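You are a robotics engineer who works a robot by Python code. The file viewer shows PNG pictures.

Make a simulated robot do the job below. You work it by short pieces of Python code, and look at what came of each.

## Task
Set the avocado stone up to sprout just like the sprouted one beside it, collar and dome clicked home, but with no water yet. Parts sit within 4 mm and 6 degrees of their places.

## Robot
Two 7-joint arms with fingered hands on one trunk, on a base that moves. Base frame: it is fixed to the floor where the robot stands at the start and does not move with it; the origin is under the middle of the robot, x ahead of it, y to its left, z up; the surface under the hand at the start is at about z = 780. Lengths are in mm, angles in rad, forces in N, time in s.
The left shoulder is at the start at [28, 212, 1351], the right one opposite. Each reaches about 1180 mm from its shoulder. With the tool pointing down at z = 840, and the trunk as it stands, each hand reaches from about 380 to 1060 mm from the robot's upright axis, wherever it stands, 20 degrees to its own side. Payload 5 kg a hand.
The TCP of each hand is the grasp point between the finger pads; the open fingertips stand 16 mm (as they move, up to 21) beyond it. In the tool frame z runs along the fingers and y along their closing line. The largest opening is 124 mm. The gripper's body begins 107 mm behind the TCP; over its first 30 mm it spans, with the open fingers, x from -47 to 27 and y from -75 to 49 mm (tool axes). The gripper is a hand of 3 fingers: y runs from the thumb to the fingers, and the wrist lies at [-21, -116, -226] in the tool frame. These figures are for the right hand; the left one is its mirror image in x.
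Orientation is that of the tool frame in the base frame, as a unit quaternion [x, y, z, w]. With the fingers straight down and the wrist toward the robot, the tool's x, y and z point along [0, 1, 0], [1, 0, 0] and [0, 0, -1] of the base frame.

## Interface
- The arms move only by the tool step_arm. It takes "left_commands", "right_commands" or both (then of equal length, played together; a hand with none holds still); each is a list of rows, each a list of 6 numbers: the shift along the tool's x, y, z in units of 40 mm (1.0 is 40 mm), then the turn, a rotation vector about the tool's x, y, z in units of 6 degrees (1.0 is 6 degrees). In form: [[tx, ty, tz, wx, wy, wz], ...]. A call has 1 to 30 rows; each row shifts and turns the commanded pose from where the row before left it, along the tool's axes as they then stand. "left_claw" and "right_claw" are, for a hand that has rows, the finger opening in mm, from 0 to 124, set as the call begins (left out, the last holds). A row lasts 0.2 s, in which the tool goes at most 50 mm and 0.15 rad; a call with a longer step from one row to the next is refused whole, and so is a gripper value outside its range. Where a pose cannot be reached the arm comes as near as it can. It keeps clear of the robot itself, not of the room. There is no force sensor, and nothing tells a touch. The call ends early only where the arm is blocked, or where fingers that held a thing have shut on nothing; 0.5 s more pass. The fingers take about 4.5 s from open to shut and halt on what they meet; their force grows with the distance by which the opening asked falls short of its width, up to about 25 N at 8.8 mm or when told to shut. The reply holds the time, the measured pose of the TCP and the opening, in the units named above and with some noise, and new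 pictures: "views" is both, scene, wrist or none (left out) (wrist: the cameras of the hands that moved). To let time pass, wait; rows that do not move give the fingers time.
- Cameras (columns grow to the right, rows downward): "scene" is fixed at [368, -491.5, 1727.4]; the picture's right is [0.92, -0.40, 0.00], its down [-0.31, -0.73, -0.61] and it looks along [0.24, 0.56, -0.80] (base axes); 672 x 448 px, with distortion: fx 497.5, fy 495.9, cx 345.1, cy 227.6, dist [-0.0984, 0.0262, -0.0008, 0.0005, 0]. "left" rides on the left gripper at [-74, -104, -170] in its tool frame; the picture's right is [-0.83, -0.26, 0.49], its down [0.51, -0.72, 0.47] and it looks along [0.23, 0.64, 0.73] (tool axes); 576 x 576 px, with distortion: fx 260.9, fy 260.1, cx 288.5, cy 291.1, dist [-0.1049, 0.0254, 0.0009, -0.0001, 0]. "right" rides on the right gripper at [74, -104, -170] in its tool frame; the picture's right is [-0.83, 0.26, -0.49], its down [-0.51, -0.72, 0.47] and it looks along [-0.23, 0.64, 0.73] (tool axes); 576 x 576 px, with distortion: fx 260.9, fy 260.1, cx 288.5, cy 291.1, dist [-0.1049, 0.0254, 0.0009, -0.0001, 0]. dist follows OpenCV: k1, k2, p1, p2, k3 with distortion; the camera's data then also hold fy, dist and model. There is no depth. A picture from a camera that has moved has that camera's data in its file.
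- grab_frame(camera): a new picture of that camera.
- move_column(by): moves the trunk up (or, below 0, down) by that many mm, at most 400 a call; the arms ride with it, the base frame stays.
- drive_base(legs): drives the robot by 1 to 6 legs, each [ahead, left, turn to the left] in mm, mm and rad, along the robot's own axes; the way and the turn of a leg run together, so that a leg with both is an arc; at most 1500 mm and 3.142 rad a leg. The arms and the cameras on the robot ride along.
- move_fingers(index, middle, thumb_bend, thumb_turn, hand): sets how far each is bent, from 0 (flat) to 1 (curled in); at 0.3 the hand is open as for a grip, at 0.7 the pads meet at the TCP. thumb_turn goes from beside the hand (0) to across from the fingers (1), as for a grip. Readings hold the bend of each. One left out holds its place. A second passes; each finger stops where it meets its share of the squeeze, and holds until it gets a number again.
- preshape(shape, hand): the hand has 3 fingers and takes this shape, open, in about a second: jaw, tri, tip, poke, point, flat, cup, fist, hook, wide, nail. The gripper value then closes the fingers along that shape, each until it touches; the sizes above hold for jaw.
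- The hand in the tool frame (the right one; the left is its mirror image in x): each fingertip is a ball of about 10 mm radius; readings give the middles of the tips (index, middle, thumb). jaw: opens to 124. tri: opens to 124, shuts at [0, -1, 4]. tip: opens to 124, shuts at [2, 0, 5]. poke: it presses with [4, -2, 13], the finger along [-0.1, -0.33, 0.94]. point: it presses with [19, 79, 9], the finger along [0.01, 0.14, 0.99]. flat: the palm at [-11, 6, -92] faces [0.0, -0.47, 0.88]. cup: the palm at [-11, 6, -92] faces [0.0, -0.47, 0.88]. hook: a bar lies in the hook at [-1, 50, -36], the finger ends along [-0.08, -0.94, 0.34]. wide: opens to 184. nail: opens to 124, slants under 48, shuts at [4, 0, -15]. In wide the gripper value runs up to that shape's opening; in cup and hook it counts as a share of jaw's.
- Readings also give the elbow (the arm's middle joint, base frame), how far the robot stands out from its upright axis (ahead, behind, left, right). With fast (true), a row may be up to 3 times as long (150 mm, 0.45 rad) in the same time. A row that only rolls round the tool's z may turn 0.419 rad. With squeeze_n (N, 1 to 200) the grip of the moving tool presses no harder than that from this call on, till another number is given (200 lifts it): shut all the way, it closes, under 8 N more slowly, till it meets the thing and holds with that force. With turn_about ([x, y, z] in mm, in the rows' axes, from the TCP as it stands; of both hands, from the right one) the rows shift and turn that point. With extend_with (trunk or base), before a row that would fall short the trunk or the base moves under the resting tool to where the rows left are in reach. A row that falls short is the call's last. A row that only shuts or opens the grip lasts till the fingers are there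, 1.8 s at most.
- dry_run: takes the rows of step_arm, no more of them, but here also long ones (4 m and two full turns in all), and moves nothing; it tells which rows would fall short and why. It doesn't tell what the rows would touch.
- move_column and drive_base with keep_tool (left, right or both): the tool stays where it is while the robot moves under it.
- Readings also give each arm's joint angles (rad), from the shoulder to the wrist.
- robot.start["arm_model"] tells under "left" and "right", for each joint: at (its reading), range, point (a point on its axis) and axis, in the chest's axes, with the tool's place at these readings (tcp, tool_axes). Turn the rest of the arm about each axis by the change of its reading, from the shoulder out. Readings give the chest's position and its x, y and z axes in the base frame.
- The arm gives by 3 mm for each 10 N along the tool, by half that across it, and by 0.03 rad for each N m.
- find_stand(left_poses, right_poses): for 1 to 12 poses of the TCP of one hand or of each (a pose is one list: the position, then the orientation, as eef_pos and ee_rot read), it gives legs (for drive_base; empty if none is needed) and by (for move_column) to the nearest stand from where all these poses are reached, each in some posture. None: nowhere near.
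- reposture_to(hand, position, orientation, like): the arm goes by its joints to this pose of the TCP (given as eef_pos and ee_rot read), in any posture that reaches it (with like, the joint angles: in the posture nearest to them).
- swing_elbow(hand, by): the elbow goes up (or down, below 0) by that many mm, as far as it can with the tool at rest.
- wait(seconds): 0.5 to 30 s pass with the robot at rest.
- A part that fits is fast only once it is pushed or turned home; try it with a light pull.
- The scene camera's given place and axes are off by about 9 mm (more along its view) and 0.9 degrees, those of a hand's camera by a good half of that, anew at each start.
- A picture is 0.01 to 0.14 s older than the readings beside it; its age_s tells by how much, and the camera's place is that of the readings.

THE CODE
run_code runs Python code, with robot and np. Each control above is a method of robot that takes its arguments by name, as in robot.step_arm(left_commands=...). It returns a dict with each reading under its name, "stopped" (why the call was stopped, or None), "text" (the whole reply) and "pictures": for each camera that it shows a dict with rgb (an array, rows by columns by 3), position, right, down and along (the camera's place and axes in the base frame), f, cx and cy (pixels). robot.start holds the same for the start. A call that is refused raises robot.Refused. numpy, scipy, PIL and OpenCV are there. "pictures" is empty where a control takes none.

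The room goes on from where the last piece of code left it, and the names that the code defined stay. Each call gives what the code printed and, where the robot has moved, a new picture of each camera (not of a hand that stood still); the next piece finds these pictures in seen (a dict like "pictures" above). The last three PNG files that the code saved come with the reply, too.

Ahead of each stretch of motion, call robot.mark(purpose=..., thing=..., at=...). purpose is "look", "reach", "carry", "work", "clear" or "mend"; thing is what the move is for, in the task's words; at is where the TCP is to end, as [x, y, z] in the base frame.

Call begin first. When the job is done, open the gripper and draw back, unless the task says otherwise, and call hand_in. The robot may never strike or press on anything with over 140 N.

Request:
begin()

```text
The code runs in /workdir/runs/start0.
time: 0.0
left_eef_pos: [533.3, 476.2, 1024.5]
left_ee_rot: [0.707, 0.707, 0.0, 0.0]
left_width: 123.4
left_shape: jaw
left_bend: [0.3, 0.3, 0.3, 0.97]
left_fingertips: [[-8.4, 70.1, 3.4], [16.5, 71.6, 5.2], [0.7, -72.5, 1.3]]
left_joint angles: [0.255, 0.642, 0.4, 2.171, 0.744, -1.648, 0.08]
left_elbow: [70.6, 505.7, 977.1]
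right_eef_pos: [718.1, 2.2, 1068.5]
right_ee_rot: [0.707, 0.707, 0.0, 0.0]
right_width: 123.5
right_shape: jaw
right_bend: [0.3, 0.3, 0.3, 0.97]
right_fingertips: [[9.1, 71.3, 3.4], [-16.1, 72.3, 4.6], [0.5, -72.2, 2.6]]
right_joint angles: [1.145, 0.37, -0.86, 1.859, 0.447, -1.738, 0.915]
right_elbow: [402.2, -357.8, 1091.9]
trunk travel left (down, up): [-534.0, 29.0]
robot x, y, heading: [2.0, -0.9, 0.002]
stands out: [814.0, 260.0, 596.0, 447.0]
chest position: [10.0, 0.8, 1354.9]
chest axes: [[0.9724, 0.0, -0.2331], [0.0, 1.0, 0.0], [0.2331, 0.0, 0.9724]]
at 0 s; pictures: scene, right, left
```

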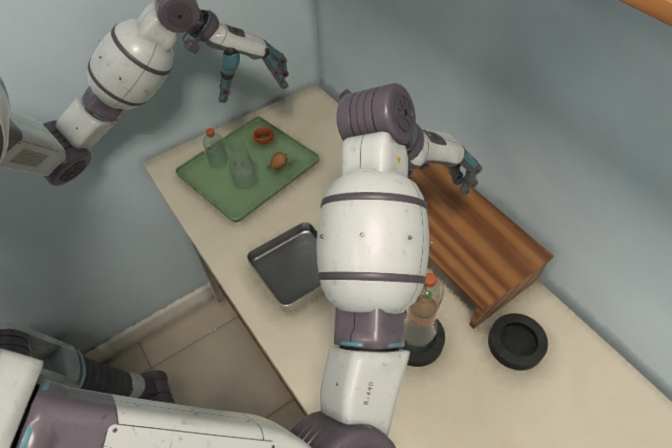

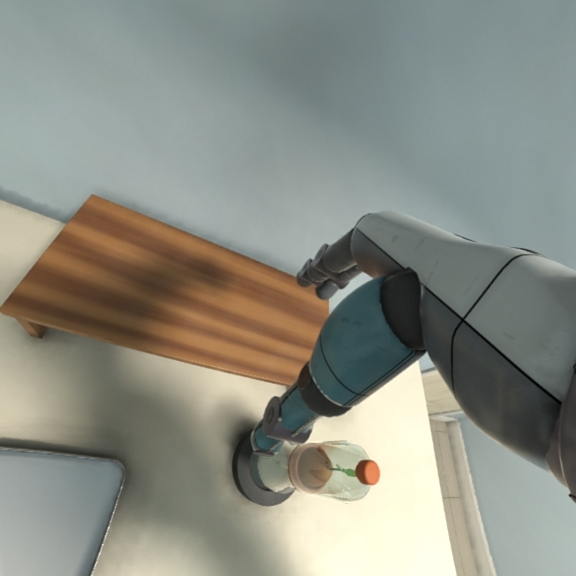

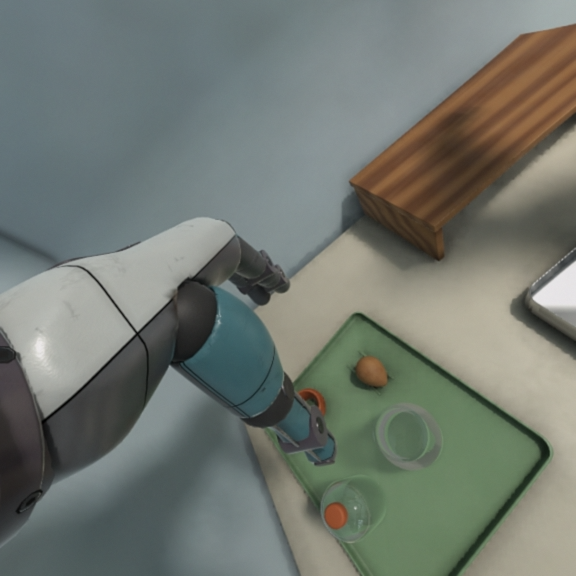

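```python
from PIL import Image
import cv2, json
s=robot.start
print(s.keys())
P=s['pictures']
for k,v in P.items():
    print(k,{a:b for a,b in v.items() if a!='rgb'})
print(s['arm_model'])
def crop(pic,box,sc,name):
    im=Image.fromarray(np.asarray(pic['rgb']).astype(np.uint8)).crop(box)
    im=im.resize((int(im.width*sc),int(im.height*sc)),Image.BICUBIC); im.save(name)
crop(P['scene'],(165,105,335,235),6,'a.png')
crop(P['right'],(215,390,395,530),6,'b.png')
crop(P['left'],(270,330,470,560),5,'c.png')
```

```text
dict_keys(['stopped', 'text', 'time', 'left_eef_pos', 'left_ee_rot', 'left_width', 'left_shape', 'left_bend', 'left_fingertips', 'left_joint angles', 'left_elbow', 'right_eef_pos', 'right_ee_rot', 'right_width', 'right_shape', 'right_bend', 'right_fingertips', 'right_joint angles', 'right_elbow', 'trunk travel left (down, up)', 'robot x, y, heading', 'stands out', 'chest position', 'chest axes', 'pictures', 'arm_model'])
scene {'position': array([ 368. , -491.5, 1727.4]), 'right': array([ 0.9183, -0.3959,  0.    ]), 'down': array([-0.3147, -0.7301, -0.6066]), 'along': array([ 0.2401,  0.557 , -0.795 ]), 'f': 497.5, 'cx': 345.1, 'cy': 227.6, 'fy': 495.9, 'dist': array([-0.0984,  0.0262, -0.0008,  0.0005,  0.    ]), 'model': 'radial', 'age_s': 0.038}
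right {'position': array([ 615.1,   75.4, 1236.7]), 'right': array([ 0.2618, -0.8304,  0.4919]), 'down': array([-0.722 , -0.5067, -0.4713]), 'along': array([ 0.6406, -0.2317, -0.7321]), 'f': 260.9, 'cx': 288.5, 'cy': 291.1, 'fy': 260.1, 'dist': array([-1.049e-01,  2.540e-02,  9.000e-04, -1.000e-04,  0.000e+00]), 'model': 'radial', 'age_s': 0.024}
left {'position': array([ 431.4,  401.6, 1195.5]), 'right': array([-0.2614, -0.8305, -0.4919]), 'down': array([-0.7223,  0.5064, -0.471 ]), 'along': array([ 0.6402,  0.2323, -0.7322]), 'f': 260.9, 'cx': 288.5, 'cy': 291.1, 'fy': 260.1, 'dist': array([-1.049e-01,  2.540e-02,  9.000e-04, -1.000e-04,  0.000e+00]), 'model': 'radial', 'age_s': 0.033}
{'left': {'at': [0.25552, 0.64228, 0.40003, 2.17049, 0.74421, -1.64811, 0.08098], 'range': [[-1.15192, 2.96706], [-0.40143, 2.56563], [-2.56563, 2.56563], [0.03491, 2.51327], [-2.86234, 2.86234], [-2.00713, 2.00713], [-3.00197, 3.00197]], 'point': [[20.0, 127.9, 0.0], [20.0, 211.7, 0.0], [49.0, 297.7, -111.2], [146.7, 509.5, -354.2], [250.5, 522.2, -252.6], [422.5, 498.0, -7.6], [464.9, 498.0, -42.6]], 'axis': [[0.0, -1.0, 0.0], [0.9675, 0.0, 0.2528], [-0.2024, -0.599, 0.7748], [0.5162, -0.7376, -0.4353], [-0.5728, 0.0806, -0.8157], [-0.0515, -0.9967, -0.0623], [-0.7714, 0.0001, 0.6363]], 'slides': [False, False, False, False, False, False, False], 'tcp': [587.7, 476.6, -199.9], 'tool_axes': [[0.0001, 1.0, -0.0001], [0.9724, -0.0001, 0.2332], [0.2332, -0.0001, -0.9724]]}, 'right': {'at': [1.14581, 0.36949, -0.86062, 1.85965, 0.44646, -1.73835, 0.91385], 'range': [[-1.15192, 2.96706], [-0.40143, 2.56563], [-2.56563, 2.56563], [0.03491, 2.51327], [-2.86234, 2.86234], [-2.00713, 2.00713], [-3.00197, 3.00197]], 'point': [[20.0, -128.0, 0.0], [20.0, -211.7, 0.0], [141.9, -263.6, -55.2], [445.0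, -359.1, -166.7], [515.6, -254.0, -94.4], [592.1, -19.5, 77.0], [634.5, -19.5, 42.0]], 'axis': [[0.0, -1.0, 0.0], [-0.4123, 0.0, -0.911], [0.8496, -0.3611, -0.3845], [0.0982, -0.6079, 0.7879], [0.2548, 0.7807, 0.5706], [0.5039, -0.6108, 0.6107], [0.7713, -0.0001, -0.6365]], 'slides': [False, False, False, False, False, False, False], 'tcp': [757.2, 1.8, -115.3], 'tool_axes': [[0.0002, 1.0, 0.0001], [0.9725, -0.0002, 0.2329], [0.2329, 0.0001, -0.9725]]}}
at 0 s; pictures: a.png, b.png, c.png
```

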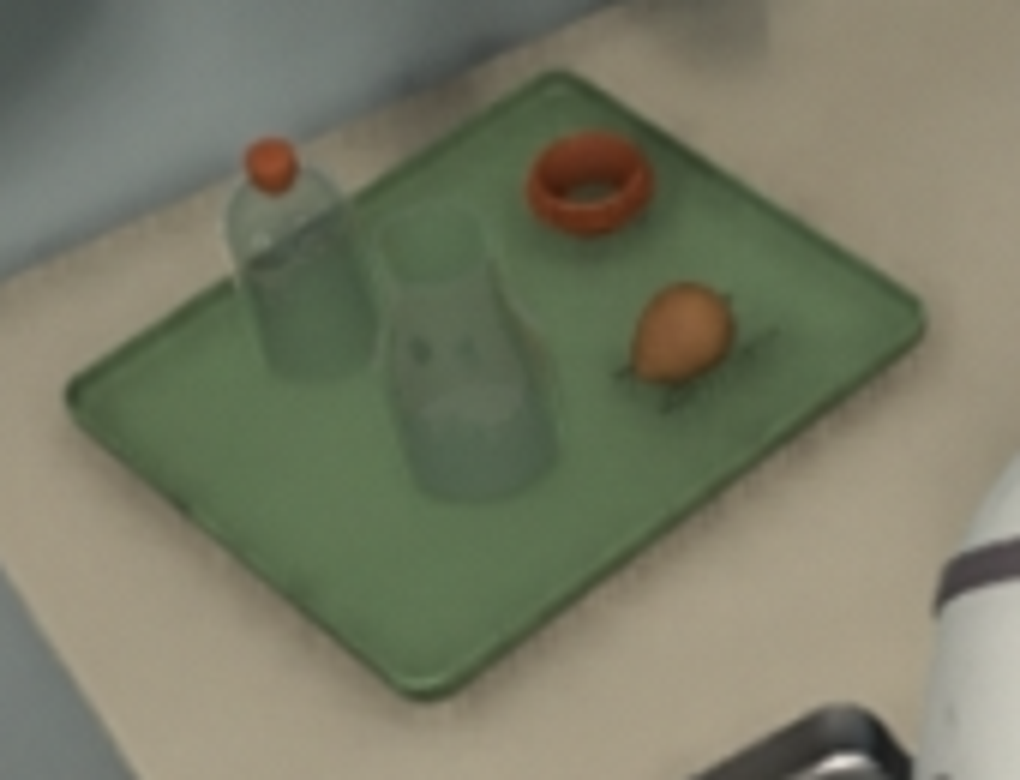

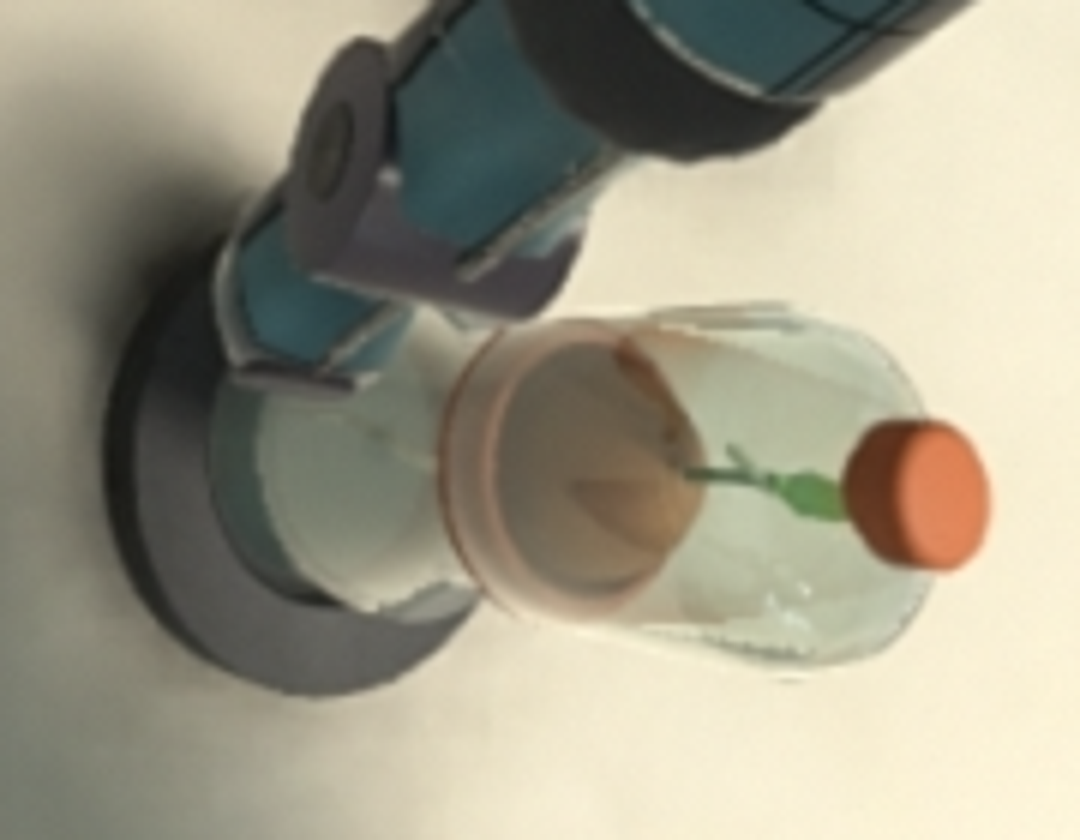

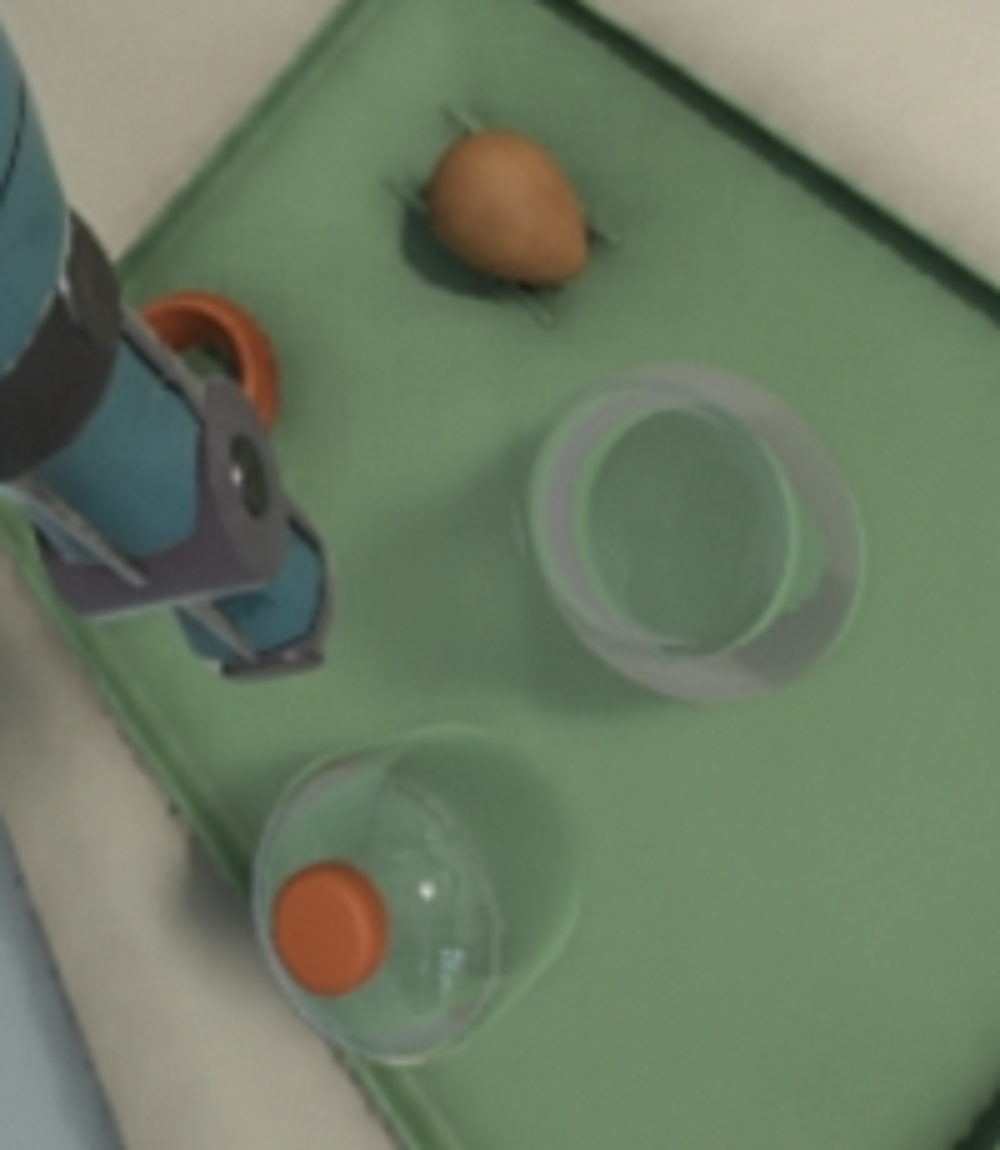

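```python
from scipy.spatial.transform import Rotation as Rot
from scipy.optimize import least_squares
np.set_printoptions(precision=2,suppress=True,linewidth=160)
def K(p): return np.array([[p['f'],0,p['cx']],[0,p['fy'],p['cy']],[0,0,1.]])
def Rc(p): return np.array([p['right'],p['down'],p['along']],float)
def ray(p,uv):
    n=cv2.undistortPointsIter(np.array([[uv]],float),K(p),np.array(p['dist'],float),None,None,(3,50,1e-9))[0,0]
    d=Rc(p).T@np.array([n[0],n[1],1]); return np.array(p['position'],float),d/np.linalg.norm(d)
def onz(p,uv,z):
    o,d=ray(p,uv); return o+d*(z-o[2])/d[2]
def proj(p,X):
    X=np.atleast_2d(np.array(X,float)); c=(X-p['position'])@Rc(p).T
    x=c[:,0]/c[:,2]; y=c[:,1]/c[:,2]; k1,k2,p1,p2,k3=p['dist']; r2=x*x+y*y
    f=1+k1*r2+k2*r2**2
    xd=x*f+2*p1*x*y+p2*(r2+2*x*x); yd=y*f+p1*(r2+2*y*y)+2*p2*x*y
    return np.c_[p['f']*xd+p['cx'],p['fy']*yd+p['cy']]
def tri(*obs):
    A=np.zeros((3,3));b=np.zeros(3);rs=[]
    for p,uv in obs:
        o,d=ray(p,uv);M=np.eye(3)-np.outer(d,d);A+=M;b+=M@o;rs.append((o,M))
    X=np.linalg.solve(A,b); return X,[float(np.linalg.norm(M@(X-o))) for o,M in rs]
def avg(cam,n=8):
    ps=[robot.grab_frame(camera=cam)['pictures'][cam] for i in range(n)]
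    q=dict(ps[-1]); q['rgb']=np.mean([np.asarray(p['rgb'],float) for p in ps],0)
    for k in ('position','right','down','along'): q[k]=np.mean([p[k] for p in ps],0)
    return q
S0=avg('scene',12);L0=avg('left',12);R0=avg('right',12)
def crop(pic,box,sc,name,gain=1.0,pts=None,grid=10):
    a=np.asarray(pic['rgb'],float)
    x0,y0,x1,y1=box
    a=a[y0:y1,x0:x1]
    if gain!=1:
        m=a.mean((0,1)); a=(a-m)*gain+m.mean()*0+128
    a=cv2.resize(np.clip(a,0,255).astype(np.float32),None,fx=sc,fy=sc,interpolation=cv2.INTER_CUBIC)
    a=np.ascontiguousarray(np.clip(a,0,255).astype(np.uint8))
    if grid:
        for x in range((x0//grid+1)*grid,x1,grid):
            X=int((x-x0+.5)*sc); cv2.line(a,(X,0),(X,8),(255,255,0),1); cv2.putText(a,str(x),(X-12,20),0,.35,(255,255,0),1)
        for y in range((y0//grid+1)*grid,y1,grid):
            Y=int((y-y0+.5)*sc); cv2.line(a,(0,Y),(8,Y),(255,255,0),1); cv2.putText(a,str(y),(10,Y+4),0,.35,(255,255,0),1)
    if pts is not None:
        cols=[(255,0,0),(0,255,255),(255,0,255),(0,0,255),(255,255,0),(255,255,255)]
        for i,pp in enumerate(pts):
            for u,v in np.atleast_2d(pp):
                if abs(u)<5000 and abs(v)<5000: cv2.circle(a,(int(round((u-x0+.5)*sc-.5)),int(round((v-y0+.5)*sc-.5))),1,cols[i%6],-1)
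    Image.fromarray(a).save(name)
print(robot.grab_frame(camera='scene')['text'])
print('knob',tri((S0,(210,132)),(L0,(335.6,515))))
print('stone',tri((S0,(278.5,160)),(L0,(371.5,371))))
print('tray corner',tri((S0,(318.5,157)),(L0,(359,314))),tri((S0,(235,221)),(L0,(551,452))))
print('ex knob',tri((S0,(431,279)),(R0,(368,472))))
print('coaster',onz(S0,(518,341),795),'collar',onz(S0,(263,135),795),'vase',onz(S0,(244,177),785))
crop(S0,(390,260,570,390),6,'a.png')
crop(S0,(190,115,300,200),10,'b.png',gain=2)
crop(R0,(225,420,390,515),7,'c.png',gain=1.3)
```

```text
taken
knob (array([420.71, 539.78, 866.33]), [10.315381036243094, 10.315381036243092])
stone (array([572.34, 451.45, 778.33]), [8.472169208428761, 8.472169208428785])
tray corner (array([679.01, 427.61, 767.2 ]), [8.453728267900349, 8.45372826790021]) (array([404.12, 307.09, 770.58]), [12.731662187818761, 12.731662187818861])
ex knob (array([ 669.41, -145.32, 1006.81]), [5.911862271497772, 5.9118622714975935])
coaster [ 857.39 -245.32  795.  ] collar [568.86 548.73 795.  ] vase [477.01 425.07 785.  ]
at 0 s; pictures: a.png, b.png, c.png
```

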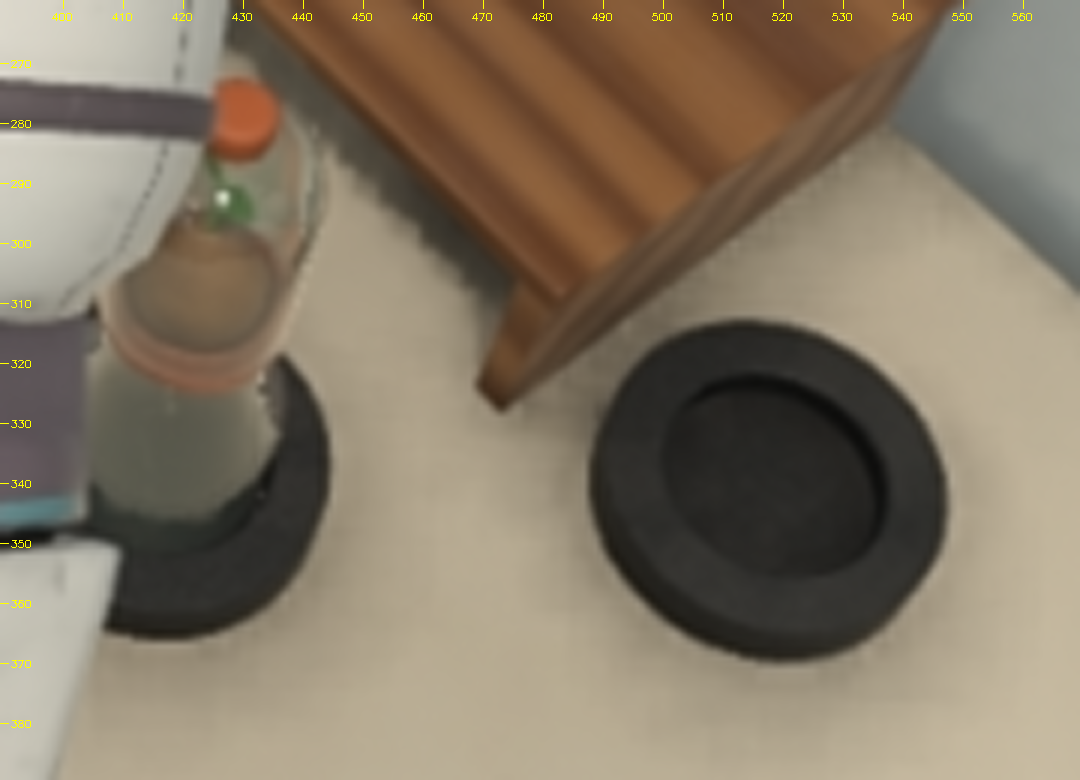

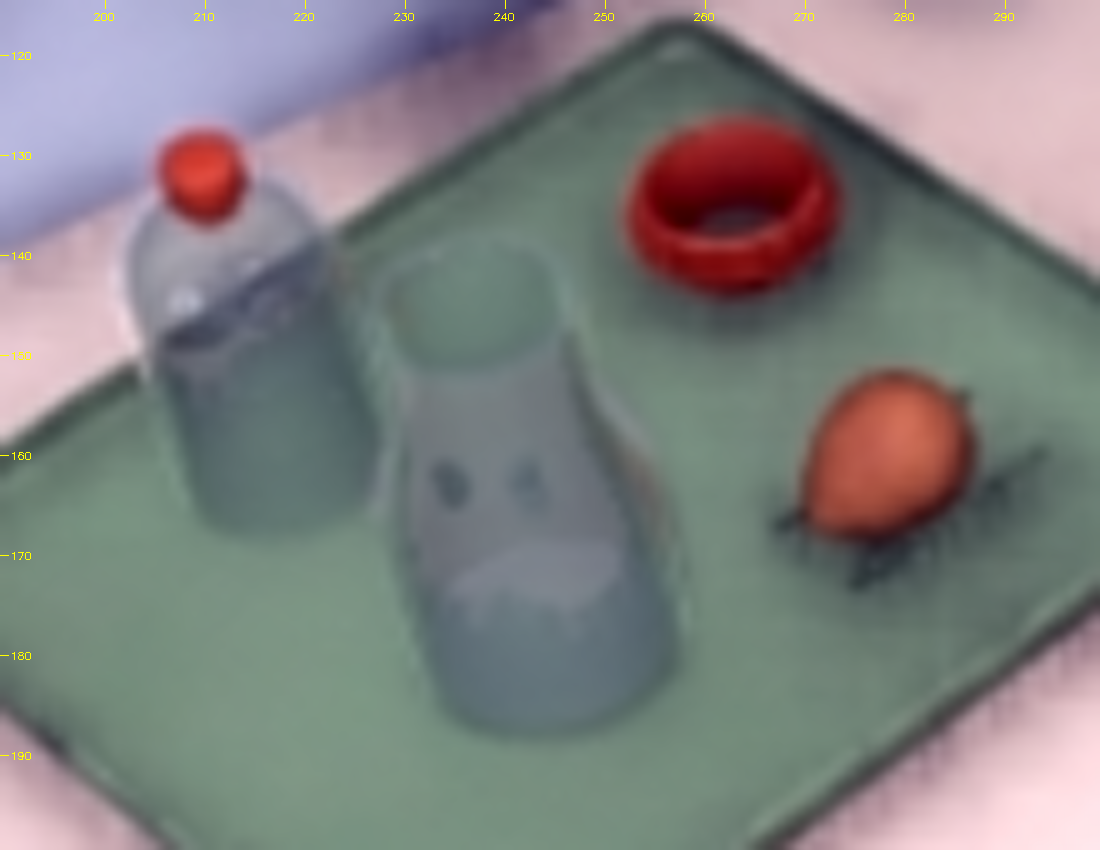

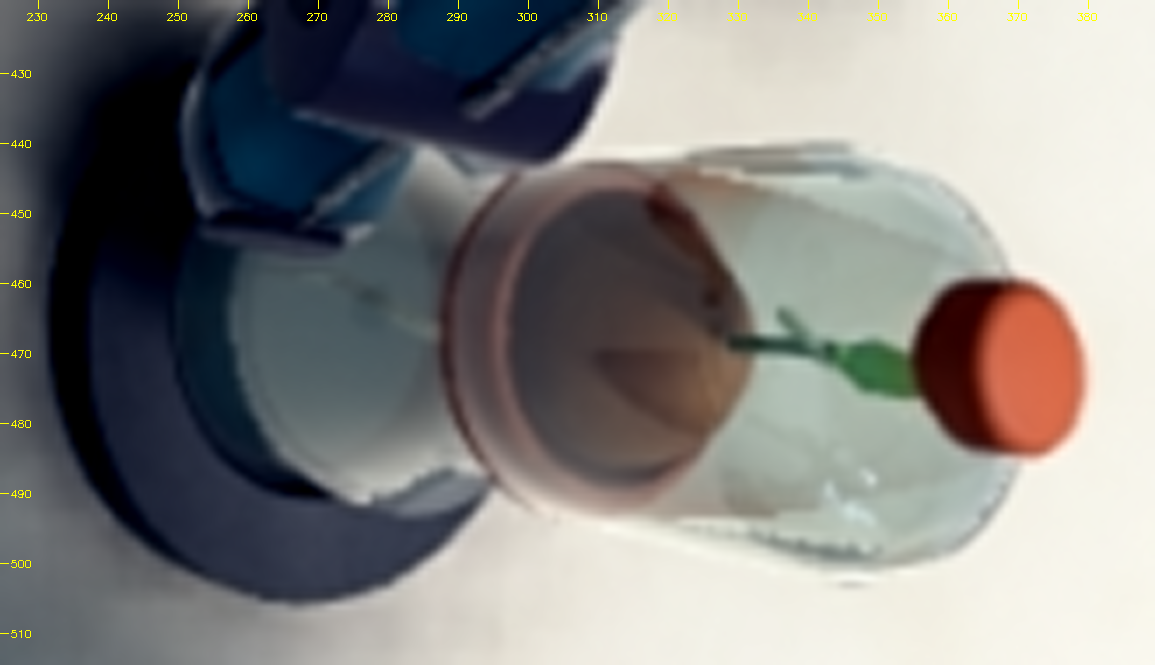

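```python
crop(S0,(0,0,672,448),2.5,'a.png',grid=20)
crop(L0,(220,0,576,576),2.8,'b.png',grid=20)
crop(R0,(0,170,520,576),2.8,'c.png',grid=20)
for n,uv in dict(tFL=(143,162),tBL=(319,86),tF=(305,410),tB=(670,405),tB2=(538,281)).items(): print(n,onz(S0,uv,780))
for n,uv in dict(w1=(110,357),w2=(212,297)).items(): print(n,onz(S0,uv,0))
```

```text
tFL [238.54 596.18 780.  ]
tBL [798.67 711.74 780.  ]
tF [ 411.99 -197.64  780.  ]
tB [1064.48 -482.83  780.  ]
tB2 [ 991.83 -138.29  780.  ]
w1 [-157.58  506.12    0.  ]
w2 [265.15 608.28   0.  ]
at 0 s; pictures: a.png, b.png, c.png
```

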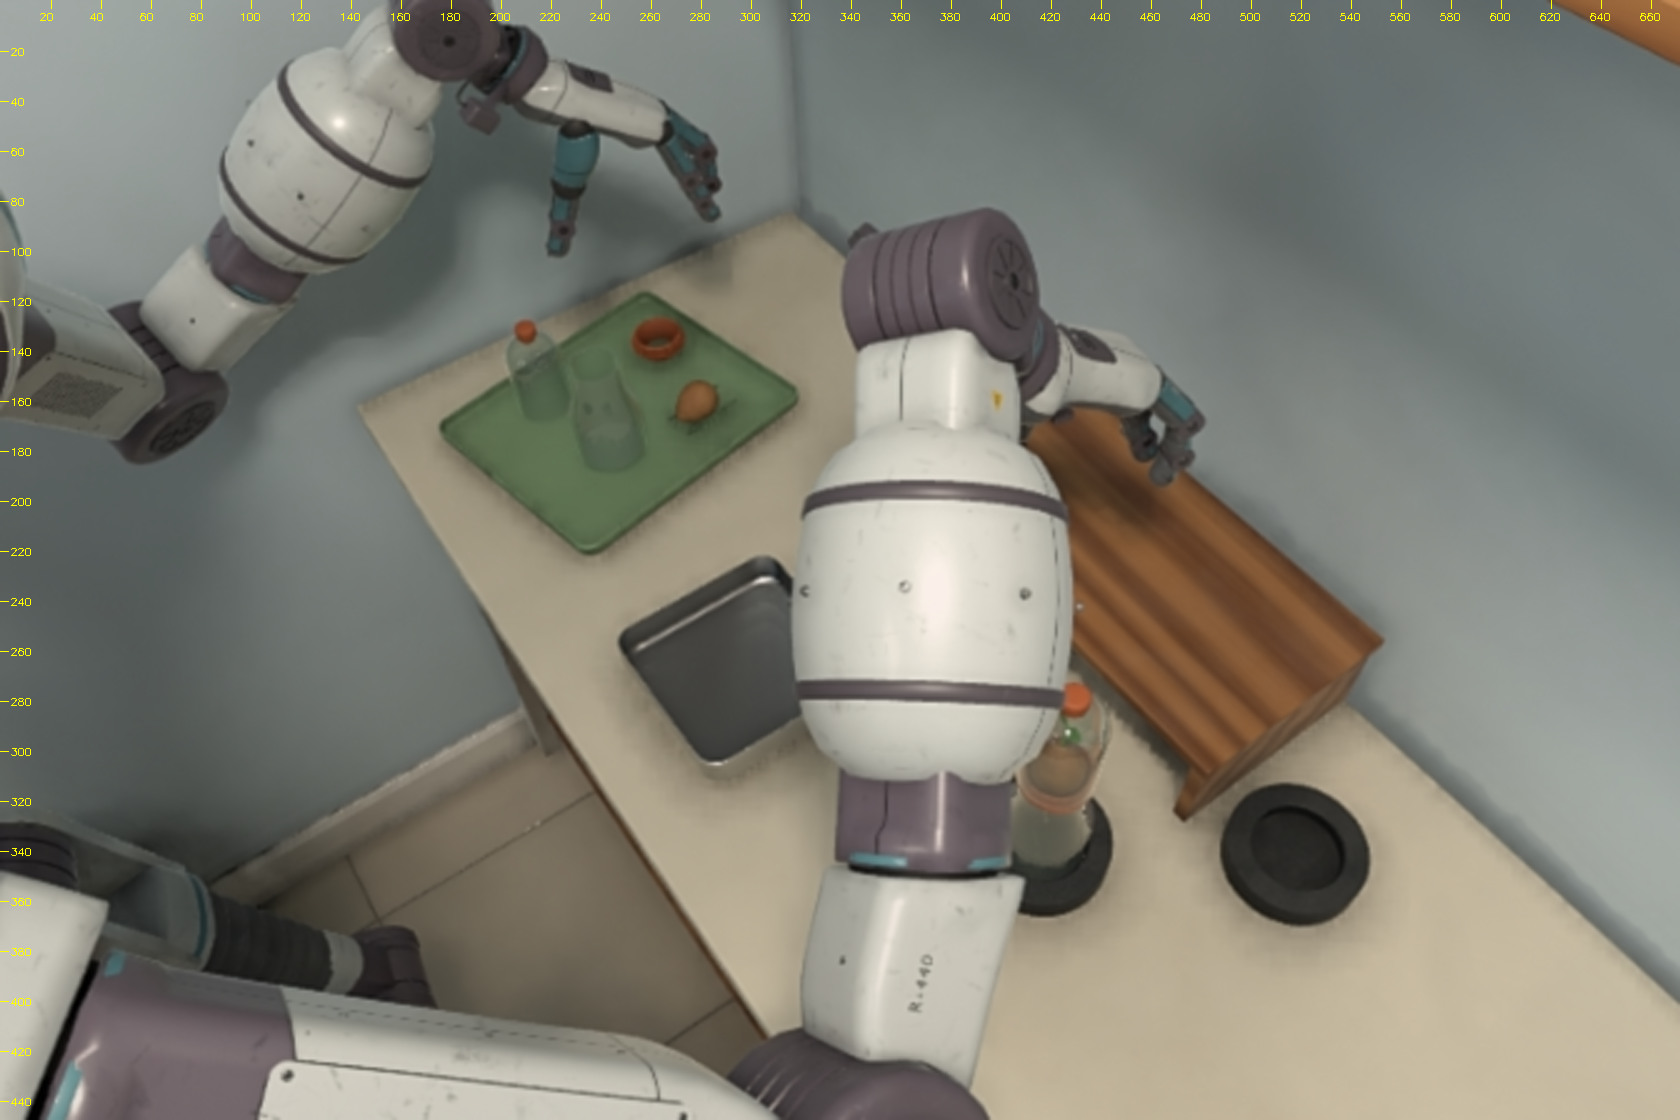

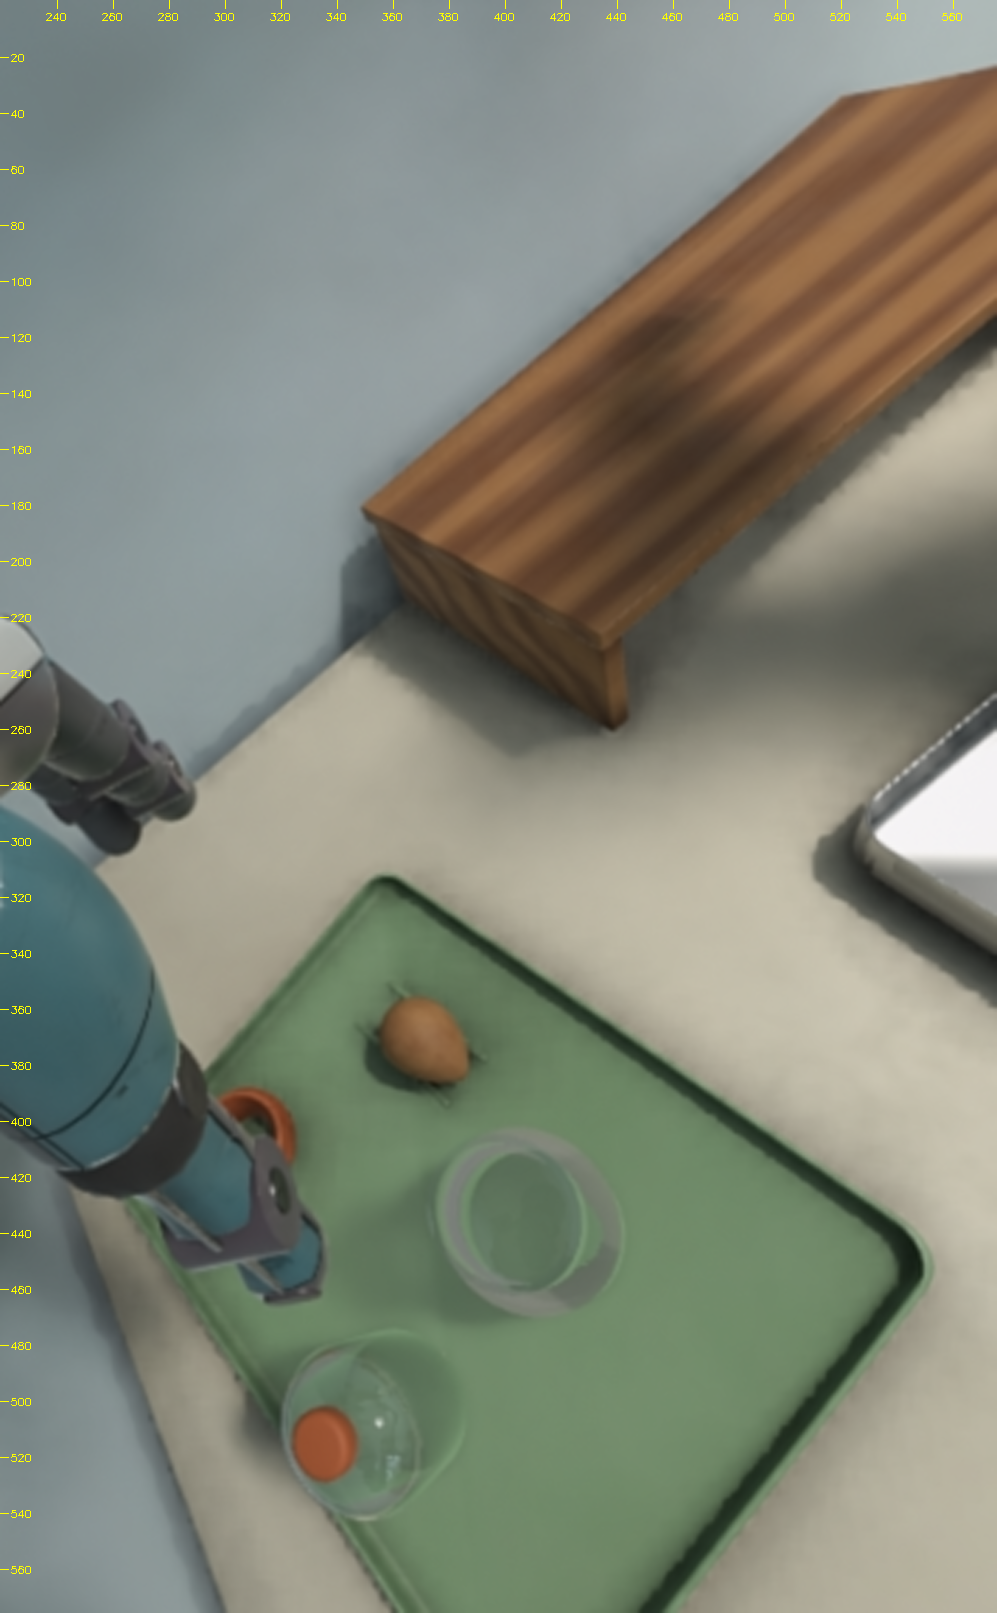

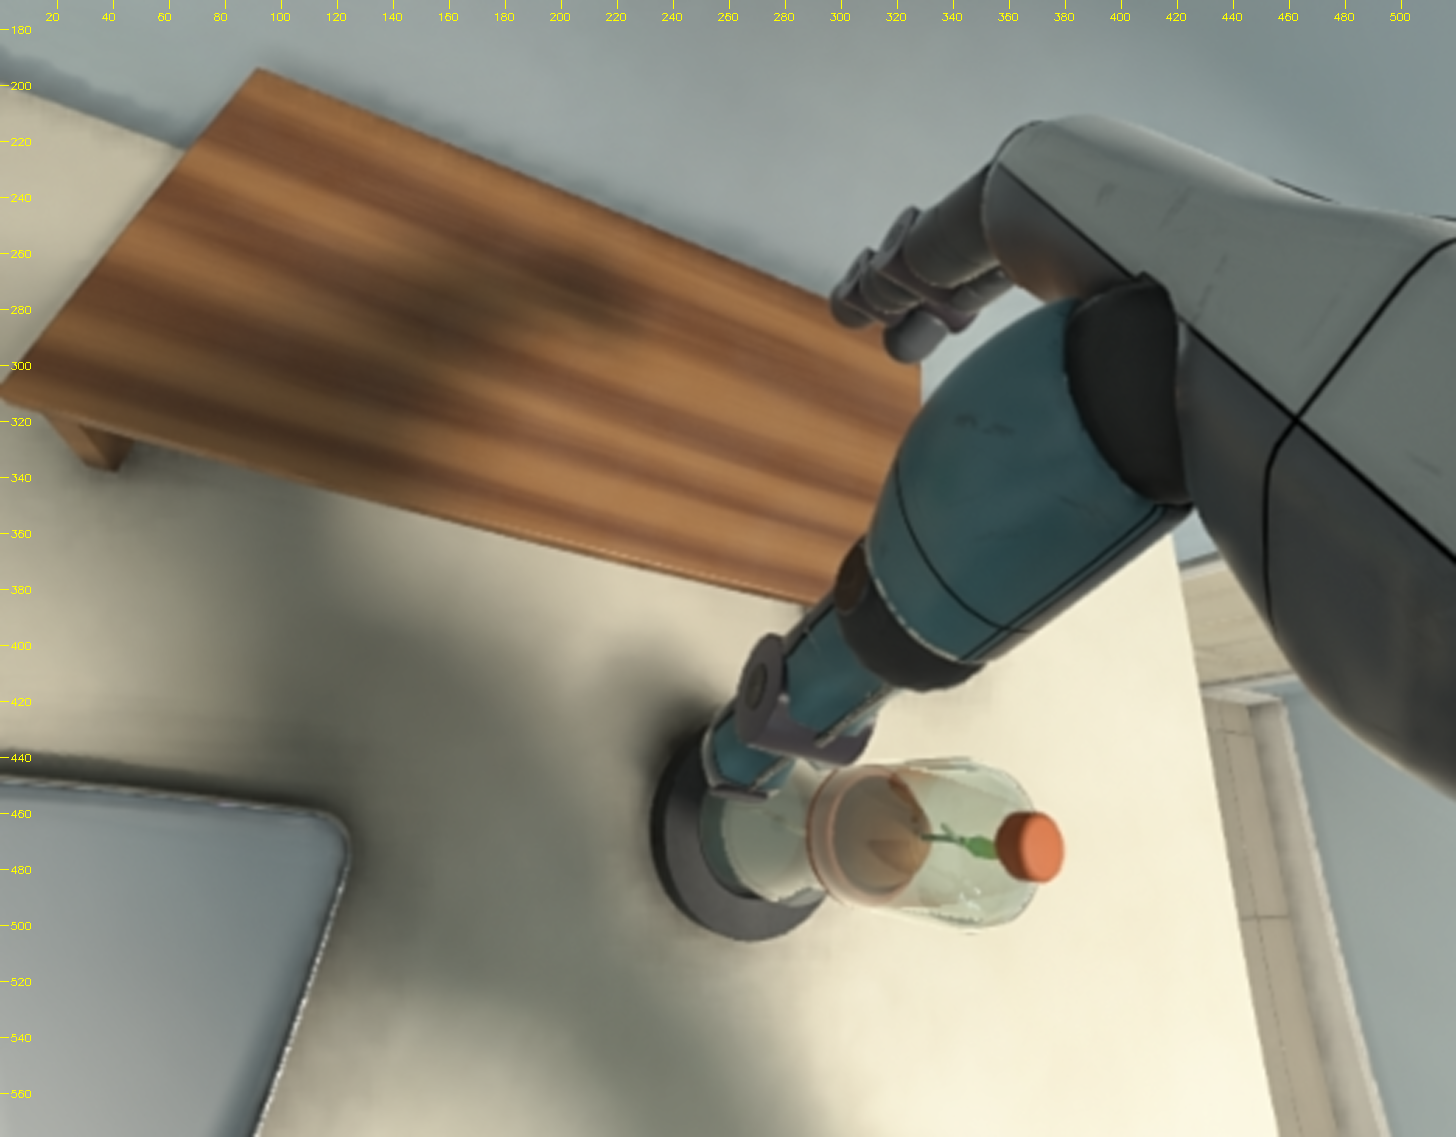

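```python
ST=dict(robot.start)
def pose(h,st=None):
    st=st or ST
    return np.array(st[h+'_eef_pos'],float),Rot.from_quat(st[h+'_ee_rot'])
RD=Rot.from_matrix(np.array([[0,1,0],[1,0,0],[0,0,-1.]]).T)
def Rz(d): return Rot.from_euler('z',d,degrees=True)
def ori(yaw,tx=0,ty=0): return Rz(yaw)*RD*Rot.from_euler('y',ty,degrees=True)*Rot.from_euler('x',tx,degrees=True)
def rows_of(p0,r0,poses):
    rows=[]
    for p,r in poses:
        rows.append([float(a) for a in np.r_[r0.inv().apply(np.array(p)-p0)/40,(r0.inv()*r).as_rotvec(degrees=True)/6]])
        p0,r0=np.array(p,float),r
    return rows
def dry(h,poses):
    p0,r0=pose(h); r=robot.dry_run(**{h+'_commands':rows_of(p0,r0,poses)}); return r
for z in (1200,1300,1400,1500): print(z,onz(S0,(620,0),z),onz(S0,(671,26),z))
print('base',onz(S0,(97,361),0),onz(S0,(210,294),0),'wheel',onz(S0,(160,380),100))
print('riser',tri((S0,(552.5,255.5)),(L0,(520.3,34))),tri((L0,(349,181.3)),(R0,(92,194))),tri((L0,(435.5,226.5)),(R0,(-0.5,308))),tri((L0,(444,256.5)),(R0,(41,338))))
for n,ps in dict(vase=[([477,415,1000],ori(50)),([477,415,860],ori(50))],collar=[([565,540,950],ori(55)),([565,540,795],ori(55))],dome=[([420,540,1000],ori(60)),([420,540,870],ori(60))],
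  stone=[([572,451,900],ori(113,0,-30)),([572,451,795],ori(113,0,-30))],coaster=[([857,-245,1080],ori(20)),([857,-245,870],ori(20))]).items():
    r=dry('right',ps); print(n,r['text'])
print(r.keys()); print(ori(113,0,-30).as_matrix().T)
```

```text
1200 [1334.8   219.46 1200.  ] [1362.65   96.12 1200.  ]
1300 [1151.49   84.66 1300.  ] [1174.06  -15.3  1300.  ]
1400 [ 968.17  -50.15 1400.  ] [ 985.46 -126.72 1400.  ]
1500 [ 784.86 -184.95 1500.  ] [ 796.87 -238.13 1500.  ]
base [-206.44  508.59    0.  ] [261.13 624.87   0.  ] wheel [ 23.14 297.41 100.  ]
riser (array([ 988.95, -138.22,  873.36]), [7.037450878714267, 7.037450878714329]) (array([878.8 , 312.74, 880.25]), [7.668655112919715, 7.668655112919926]) (array([678.06, 267.49, 878.12]), [7.9161706664084965, 7.9161706664085605]) (array([686.84, 252.83, 778.81]), [7.324264258237707, 7.324264258237743])
vase every row is in reach
right fingertips at the last pose, as now bent (base frame): [[516.0, 475.0, 855.0], [536.0, 460.0, 854.0], [431.0, 360.0, 857.0]]
collar right hand would fall short: row 1, 2 (row 1: the arm would meet the other arm; short by 41.0 mm and 0.07 rad; the last pose is in reach with the trunk moved by -200.0 mm; with extend_with the robot looks for a place from which the rows are in reach)
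right fingertips at the last pose, as now bent (base frame): [[599.0, 603.0, 790.0], [620.0, 589.0, 789.0], [524.0, 481.0, 792.0]]
dome right hand would fall short: row 1, 2 (row 1: the arm would meet the other arm; short by 120.0 mm and 0.192 rad; the last pose is in reach with the trunk moved by -300.0 mm; with extend_with the robot looks for a place from which the rows are in reach)
right fingertips at the last pose, as now bent (base frame): [[448.0, 606.0, 865.0], [470.0, 594.0, 864.0], [384.0, 477.0, 867.0]]
stone every row is in reach
right fingertips at the last pose, as now bent (base frame): [[539.0, 514.0, 786.0], [559.0, 523.0, 798.0], [601.0, 385.0, 792.0]]
coaster every row is in reach
right fingertips at the last pose, as now bent (base frame): [[921.0, -213.0, 865.0], [930.0, -236.0, 864.0], [790.0, -270.0, 867.0]]
dict_keys(['stopped', 'text', 'every row is in reach', 'right fingertips at the last pose, as now bent (base frame)', 'pictures'])
[[-0.8  -0.34 -0.5 ]
 [-0.39  0.92 -0.  ]
 [ 0.46  0.2  -0.87]]
at 0 s; pictures: scene
```

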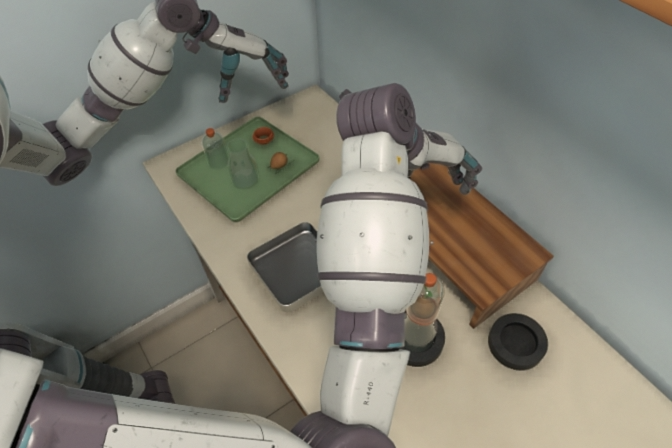

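```python
AM=robot.start['arm_model']
def chest(st=None):
    st=st or ST
    return np.array(st['chest position'],float),np.array(st['chest axes'],float).T
def fk(h,q,ch=None):
    m=AM[h]; R=np.eye(3); t=np.zeros(3); pts=[]
    for i in range(7):
        p=np.array(m['point'][i]); a=np.array(m['axis'][i]); a=a/np.linalg.norm(a)
        pts.append(R@p+t)
        Ri=Rot.from_rotvec(a*(q[i]-m['at'][i])).as_matrix()
        t=t+R@(p-Ri@p); R=R@Ri
    c,C=ch or chest()
    return c+C@(R@np.array(m['tcp'])+t), Rot.from_matrix(C@R@np.array(m['tool_axes']).T), np.array(pts)@C.T+c
def ik(h,p,r,q0,ch=None,elbow=None,w=0.5):
    rg=np.array(AM[h]['range']);q0=np.clip(q0,rg[:,0]+.021,rg[:,1]-.021)
    def f(q):
        P,R,pts=fk(h,q,ch)
        e=np.r_[P-p,(R*r.inv()).as_rotvec()*300,(q-q0)*w]
        if elbow is not None: e=np.r_[e,(pts[3]-elbow)*0.02]
        return e
    s=least_squares(f,q0,bounds=(rg[:,0]+.02,rg[:,1]-.02)); return s.x,np.linalg.norm(s.fun[:6])
for h in ('left','right'):
    P_,R_,pts=fk(h,ST[h+'_joint angles']); print(P_,R_.as_quat(),pts)
qr=np.array(ST['right_joint angles'])
T=dict(vase=([477,415,860],ori(50)),collar=([565,540,795],ori(55)),dome=([420,540,870],ori(60)),stone=([572,451,795],ori(113,0,-30)),coaster=([857,-245,870],ori(20)),stone2=([857,-245,920],ori(110,0,60)))
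for n,(p,r) in T.items():
    q,e=ik('right',np.array(p),r,qr); pts=fk('right',q)[2]; print(n,q,round(e,1),pts[3],pts[5])
print(robot.find_stand(right_poses=[list(map(float,np.r_[p,r.as_quat()])) for p,r in T.values()])['text'])
def sphere(p,c,r,n=40):
    d=c-p['position'];d/=np.linalg.norm(d);a=np.cross(d,[0,0,1.]);a/=np.linalg.norm(a);b=np.cross(d,a);t=np.linspace(0,2*np.pi,n,endpoint=False)
    return proj(p,c+r*(np.outer(np.cos(t),a)+np.outer(np.sin(t),b)))
def tips(h,st=None):
    st=st or ST; p,r=pose(h,st); return p+r.apply(np.array(st[h+'_fingertips']))
crop(R0,(230,230,370,470),5,'a.png',pts=[sphere(R0,c,10) for c in tips('right')])
crop(L0,(220,230,360,480),5,'b.png',pts=[sphere(L0,c,10) for c in tips('left')])
crop(S0,(180,30,300,115),8,'c.png',pts=[sphere(S0,c,10) for c in tips('left')]+[sphere(S0,L0['position'],10)])
```

```text
[ 534.7   477.25 1023.35] [ 0.71  0.71  0.   -0.  ] [[  29.45  128.7  1350.24]
 [  29.45  212.5  1350.24]
 [  31.67  298.47 1235.32]
 [  69.89  510.19  976.18]
 [ 194.53  522.86 1050.75]
 [ 418.92  498.61 1248.86]
 [ 451.99  498.61 1204.95]]
[ 719.55    2.16 1065.71] [ 0.71  0.71 -0.   -0.  ] [[  29.45 -127.2  1350.24]
 [  29.45 -210.9  1350.24]
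 [ 135.03 -262.87 1268.08]
 [ 403.6  -358.55 1088.83]
 [ 489.28 -253.55 1142.59]
 [ 604.06  -19.19 1291.31]
 [ 637.08  -19.2  1247.35]]
vase [ 0.98 -0.12 -1.35  1.56  0.35 -1.27  0.62] 0.0 [ 355.   -119.33 1010.02] [ 418.91  312.62 1085.45]
collar [ 1.2  -0.38 -1.57  0.92  0.67 -0.81  0.53] 14.2 [ 384.53    0.46 1106.59] [ 511.26  416.09 1019.72]
dome [ 0.99 -0.36 -1.4   1.31  0.4  -1.18  0.5 ] 0.0 [ 333.21   -7.91 1039.36] [ 380.57  429.08 1095.45]
stone [ 1.08 -0.14 -1.4   1.2   0.91 -0.73 -0.91] 0.0 [ 382.64 -108.09 1042.34] [ 530.46  307.59 1000.9 ]
coaster [ 1.02  0.58 -0.73  1.3   0.83 -1.02  0.07] 0.0 [ 338.74 -453.79 1075.52] [ 755.5  -304.62 1095.45]
stone2 [ 1.63  0.14 -2.47  0.21  2.84 -1.99 -1.53] 164.0 [ 493.69 -253.36 1237.11] [ 919.03 -278.22 1115.42]
legs: [[150.0, -75.0, 0.0], [0.0, 0.0, 0.524]]
by: -300.0
at 0 s; pictures: scene, a.png, b.png, c.png
```

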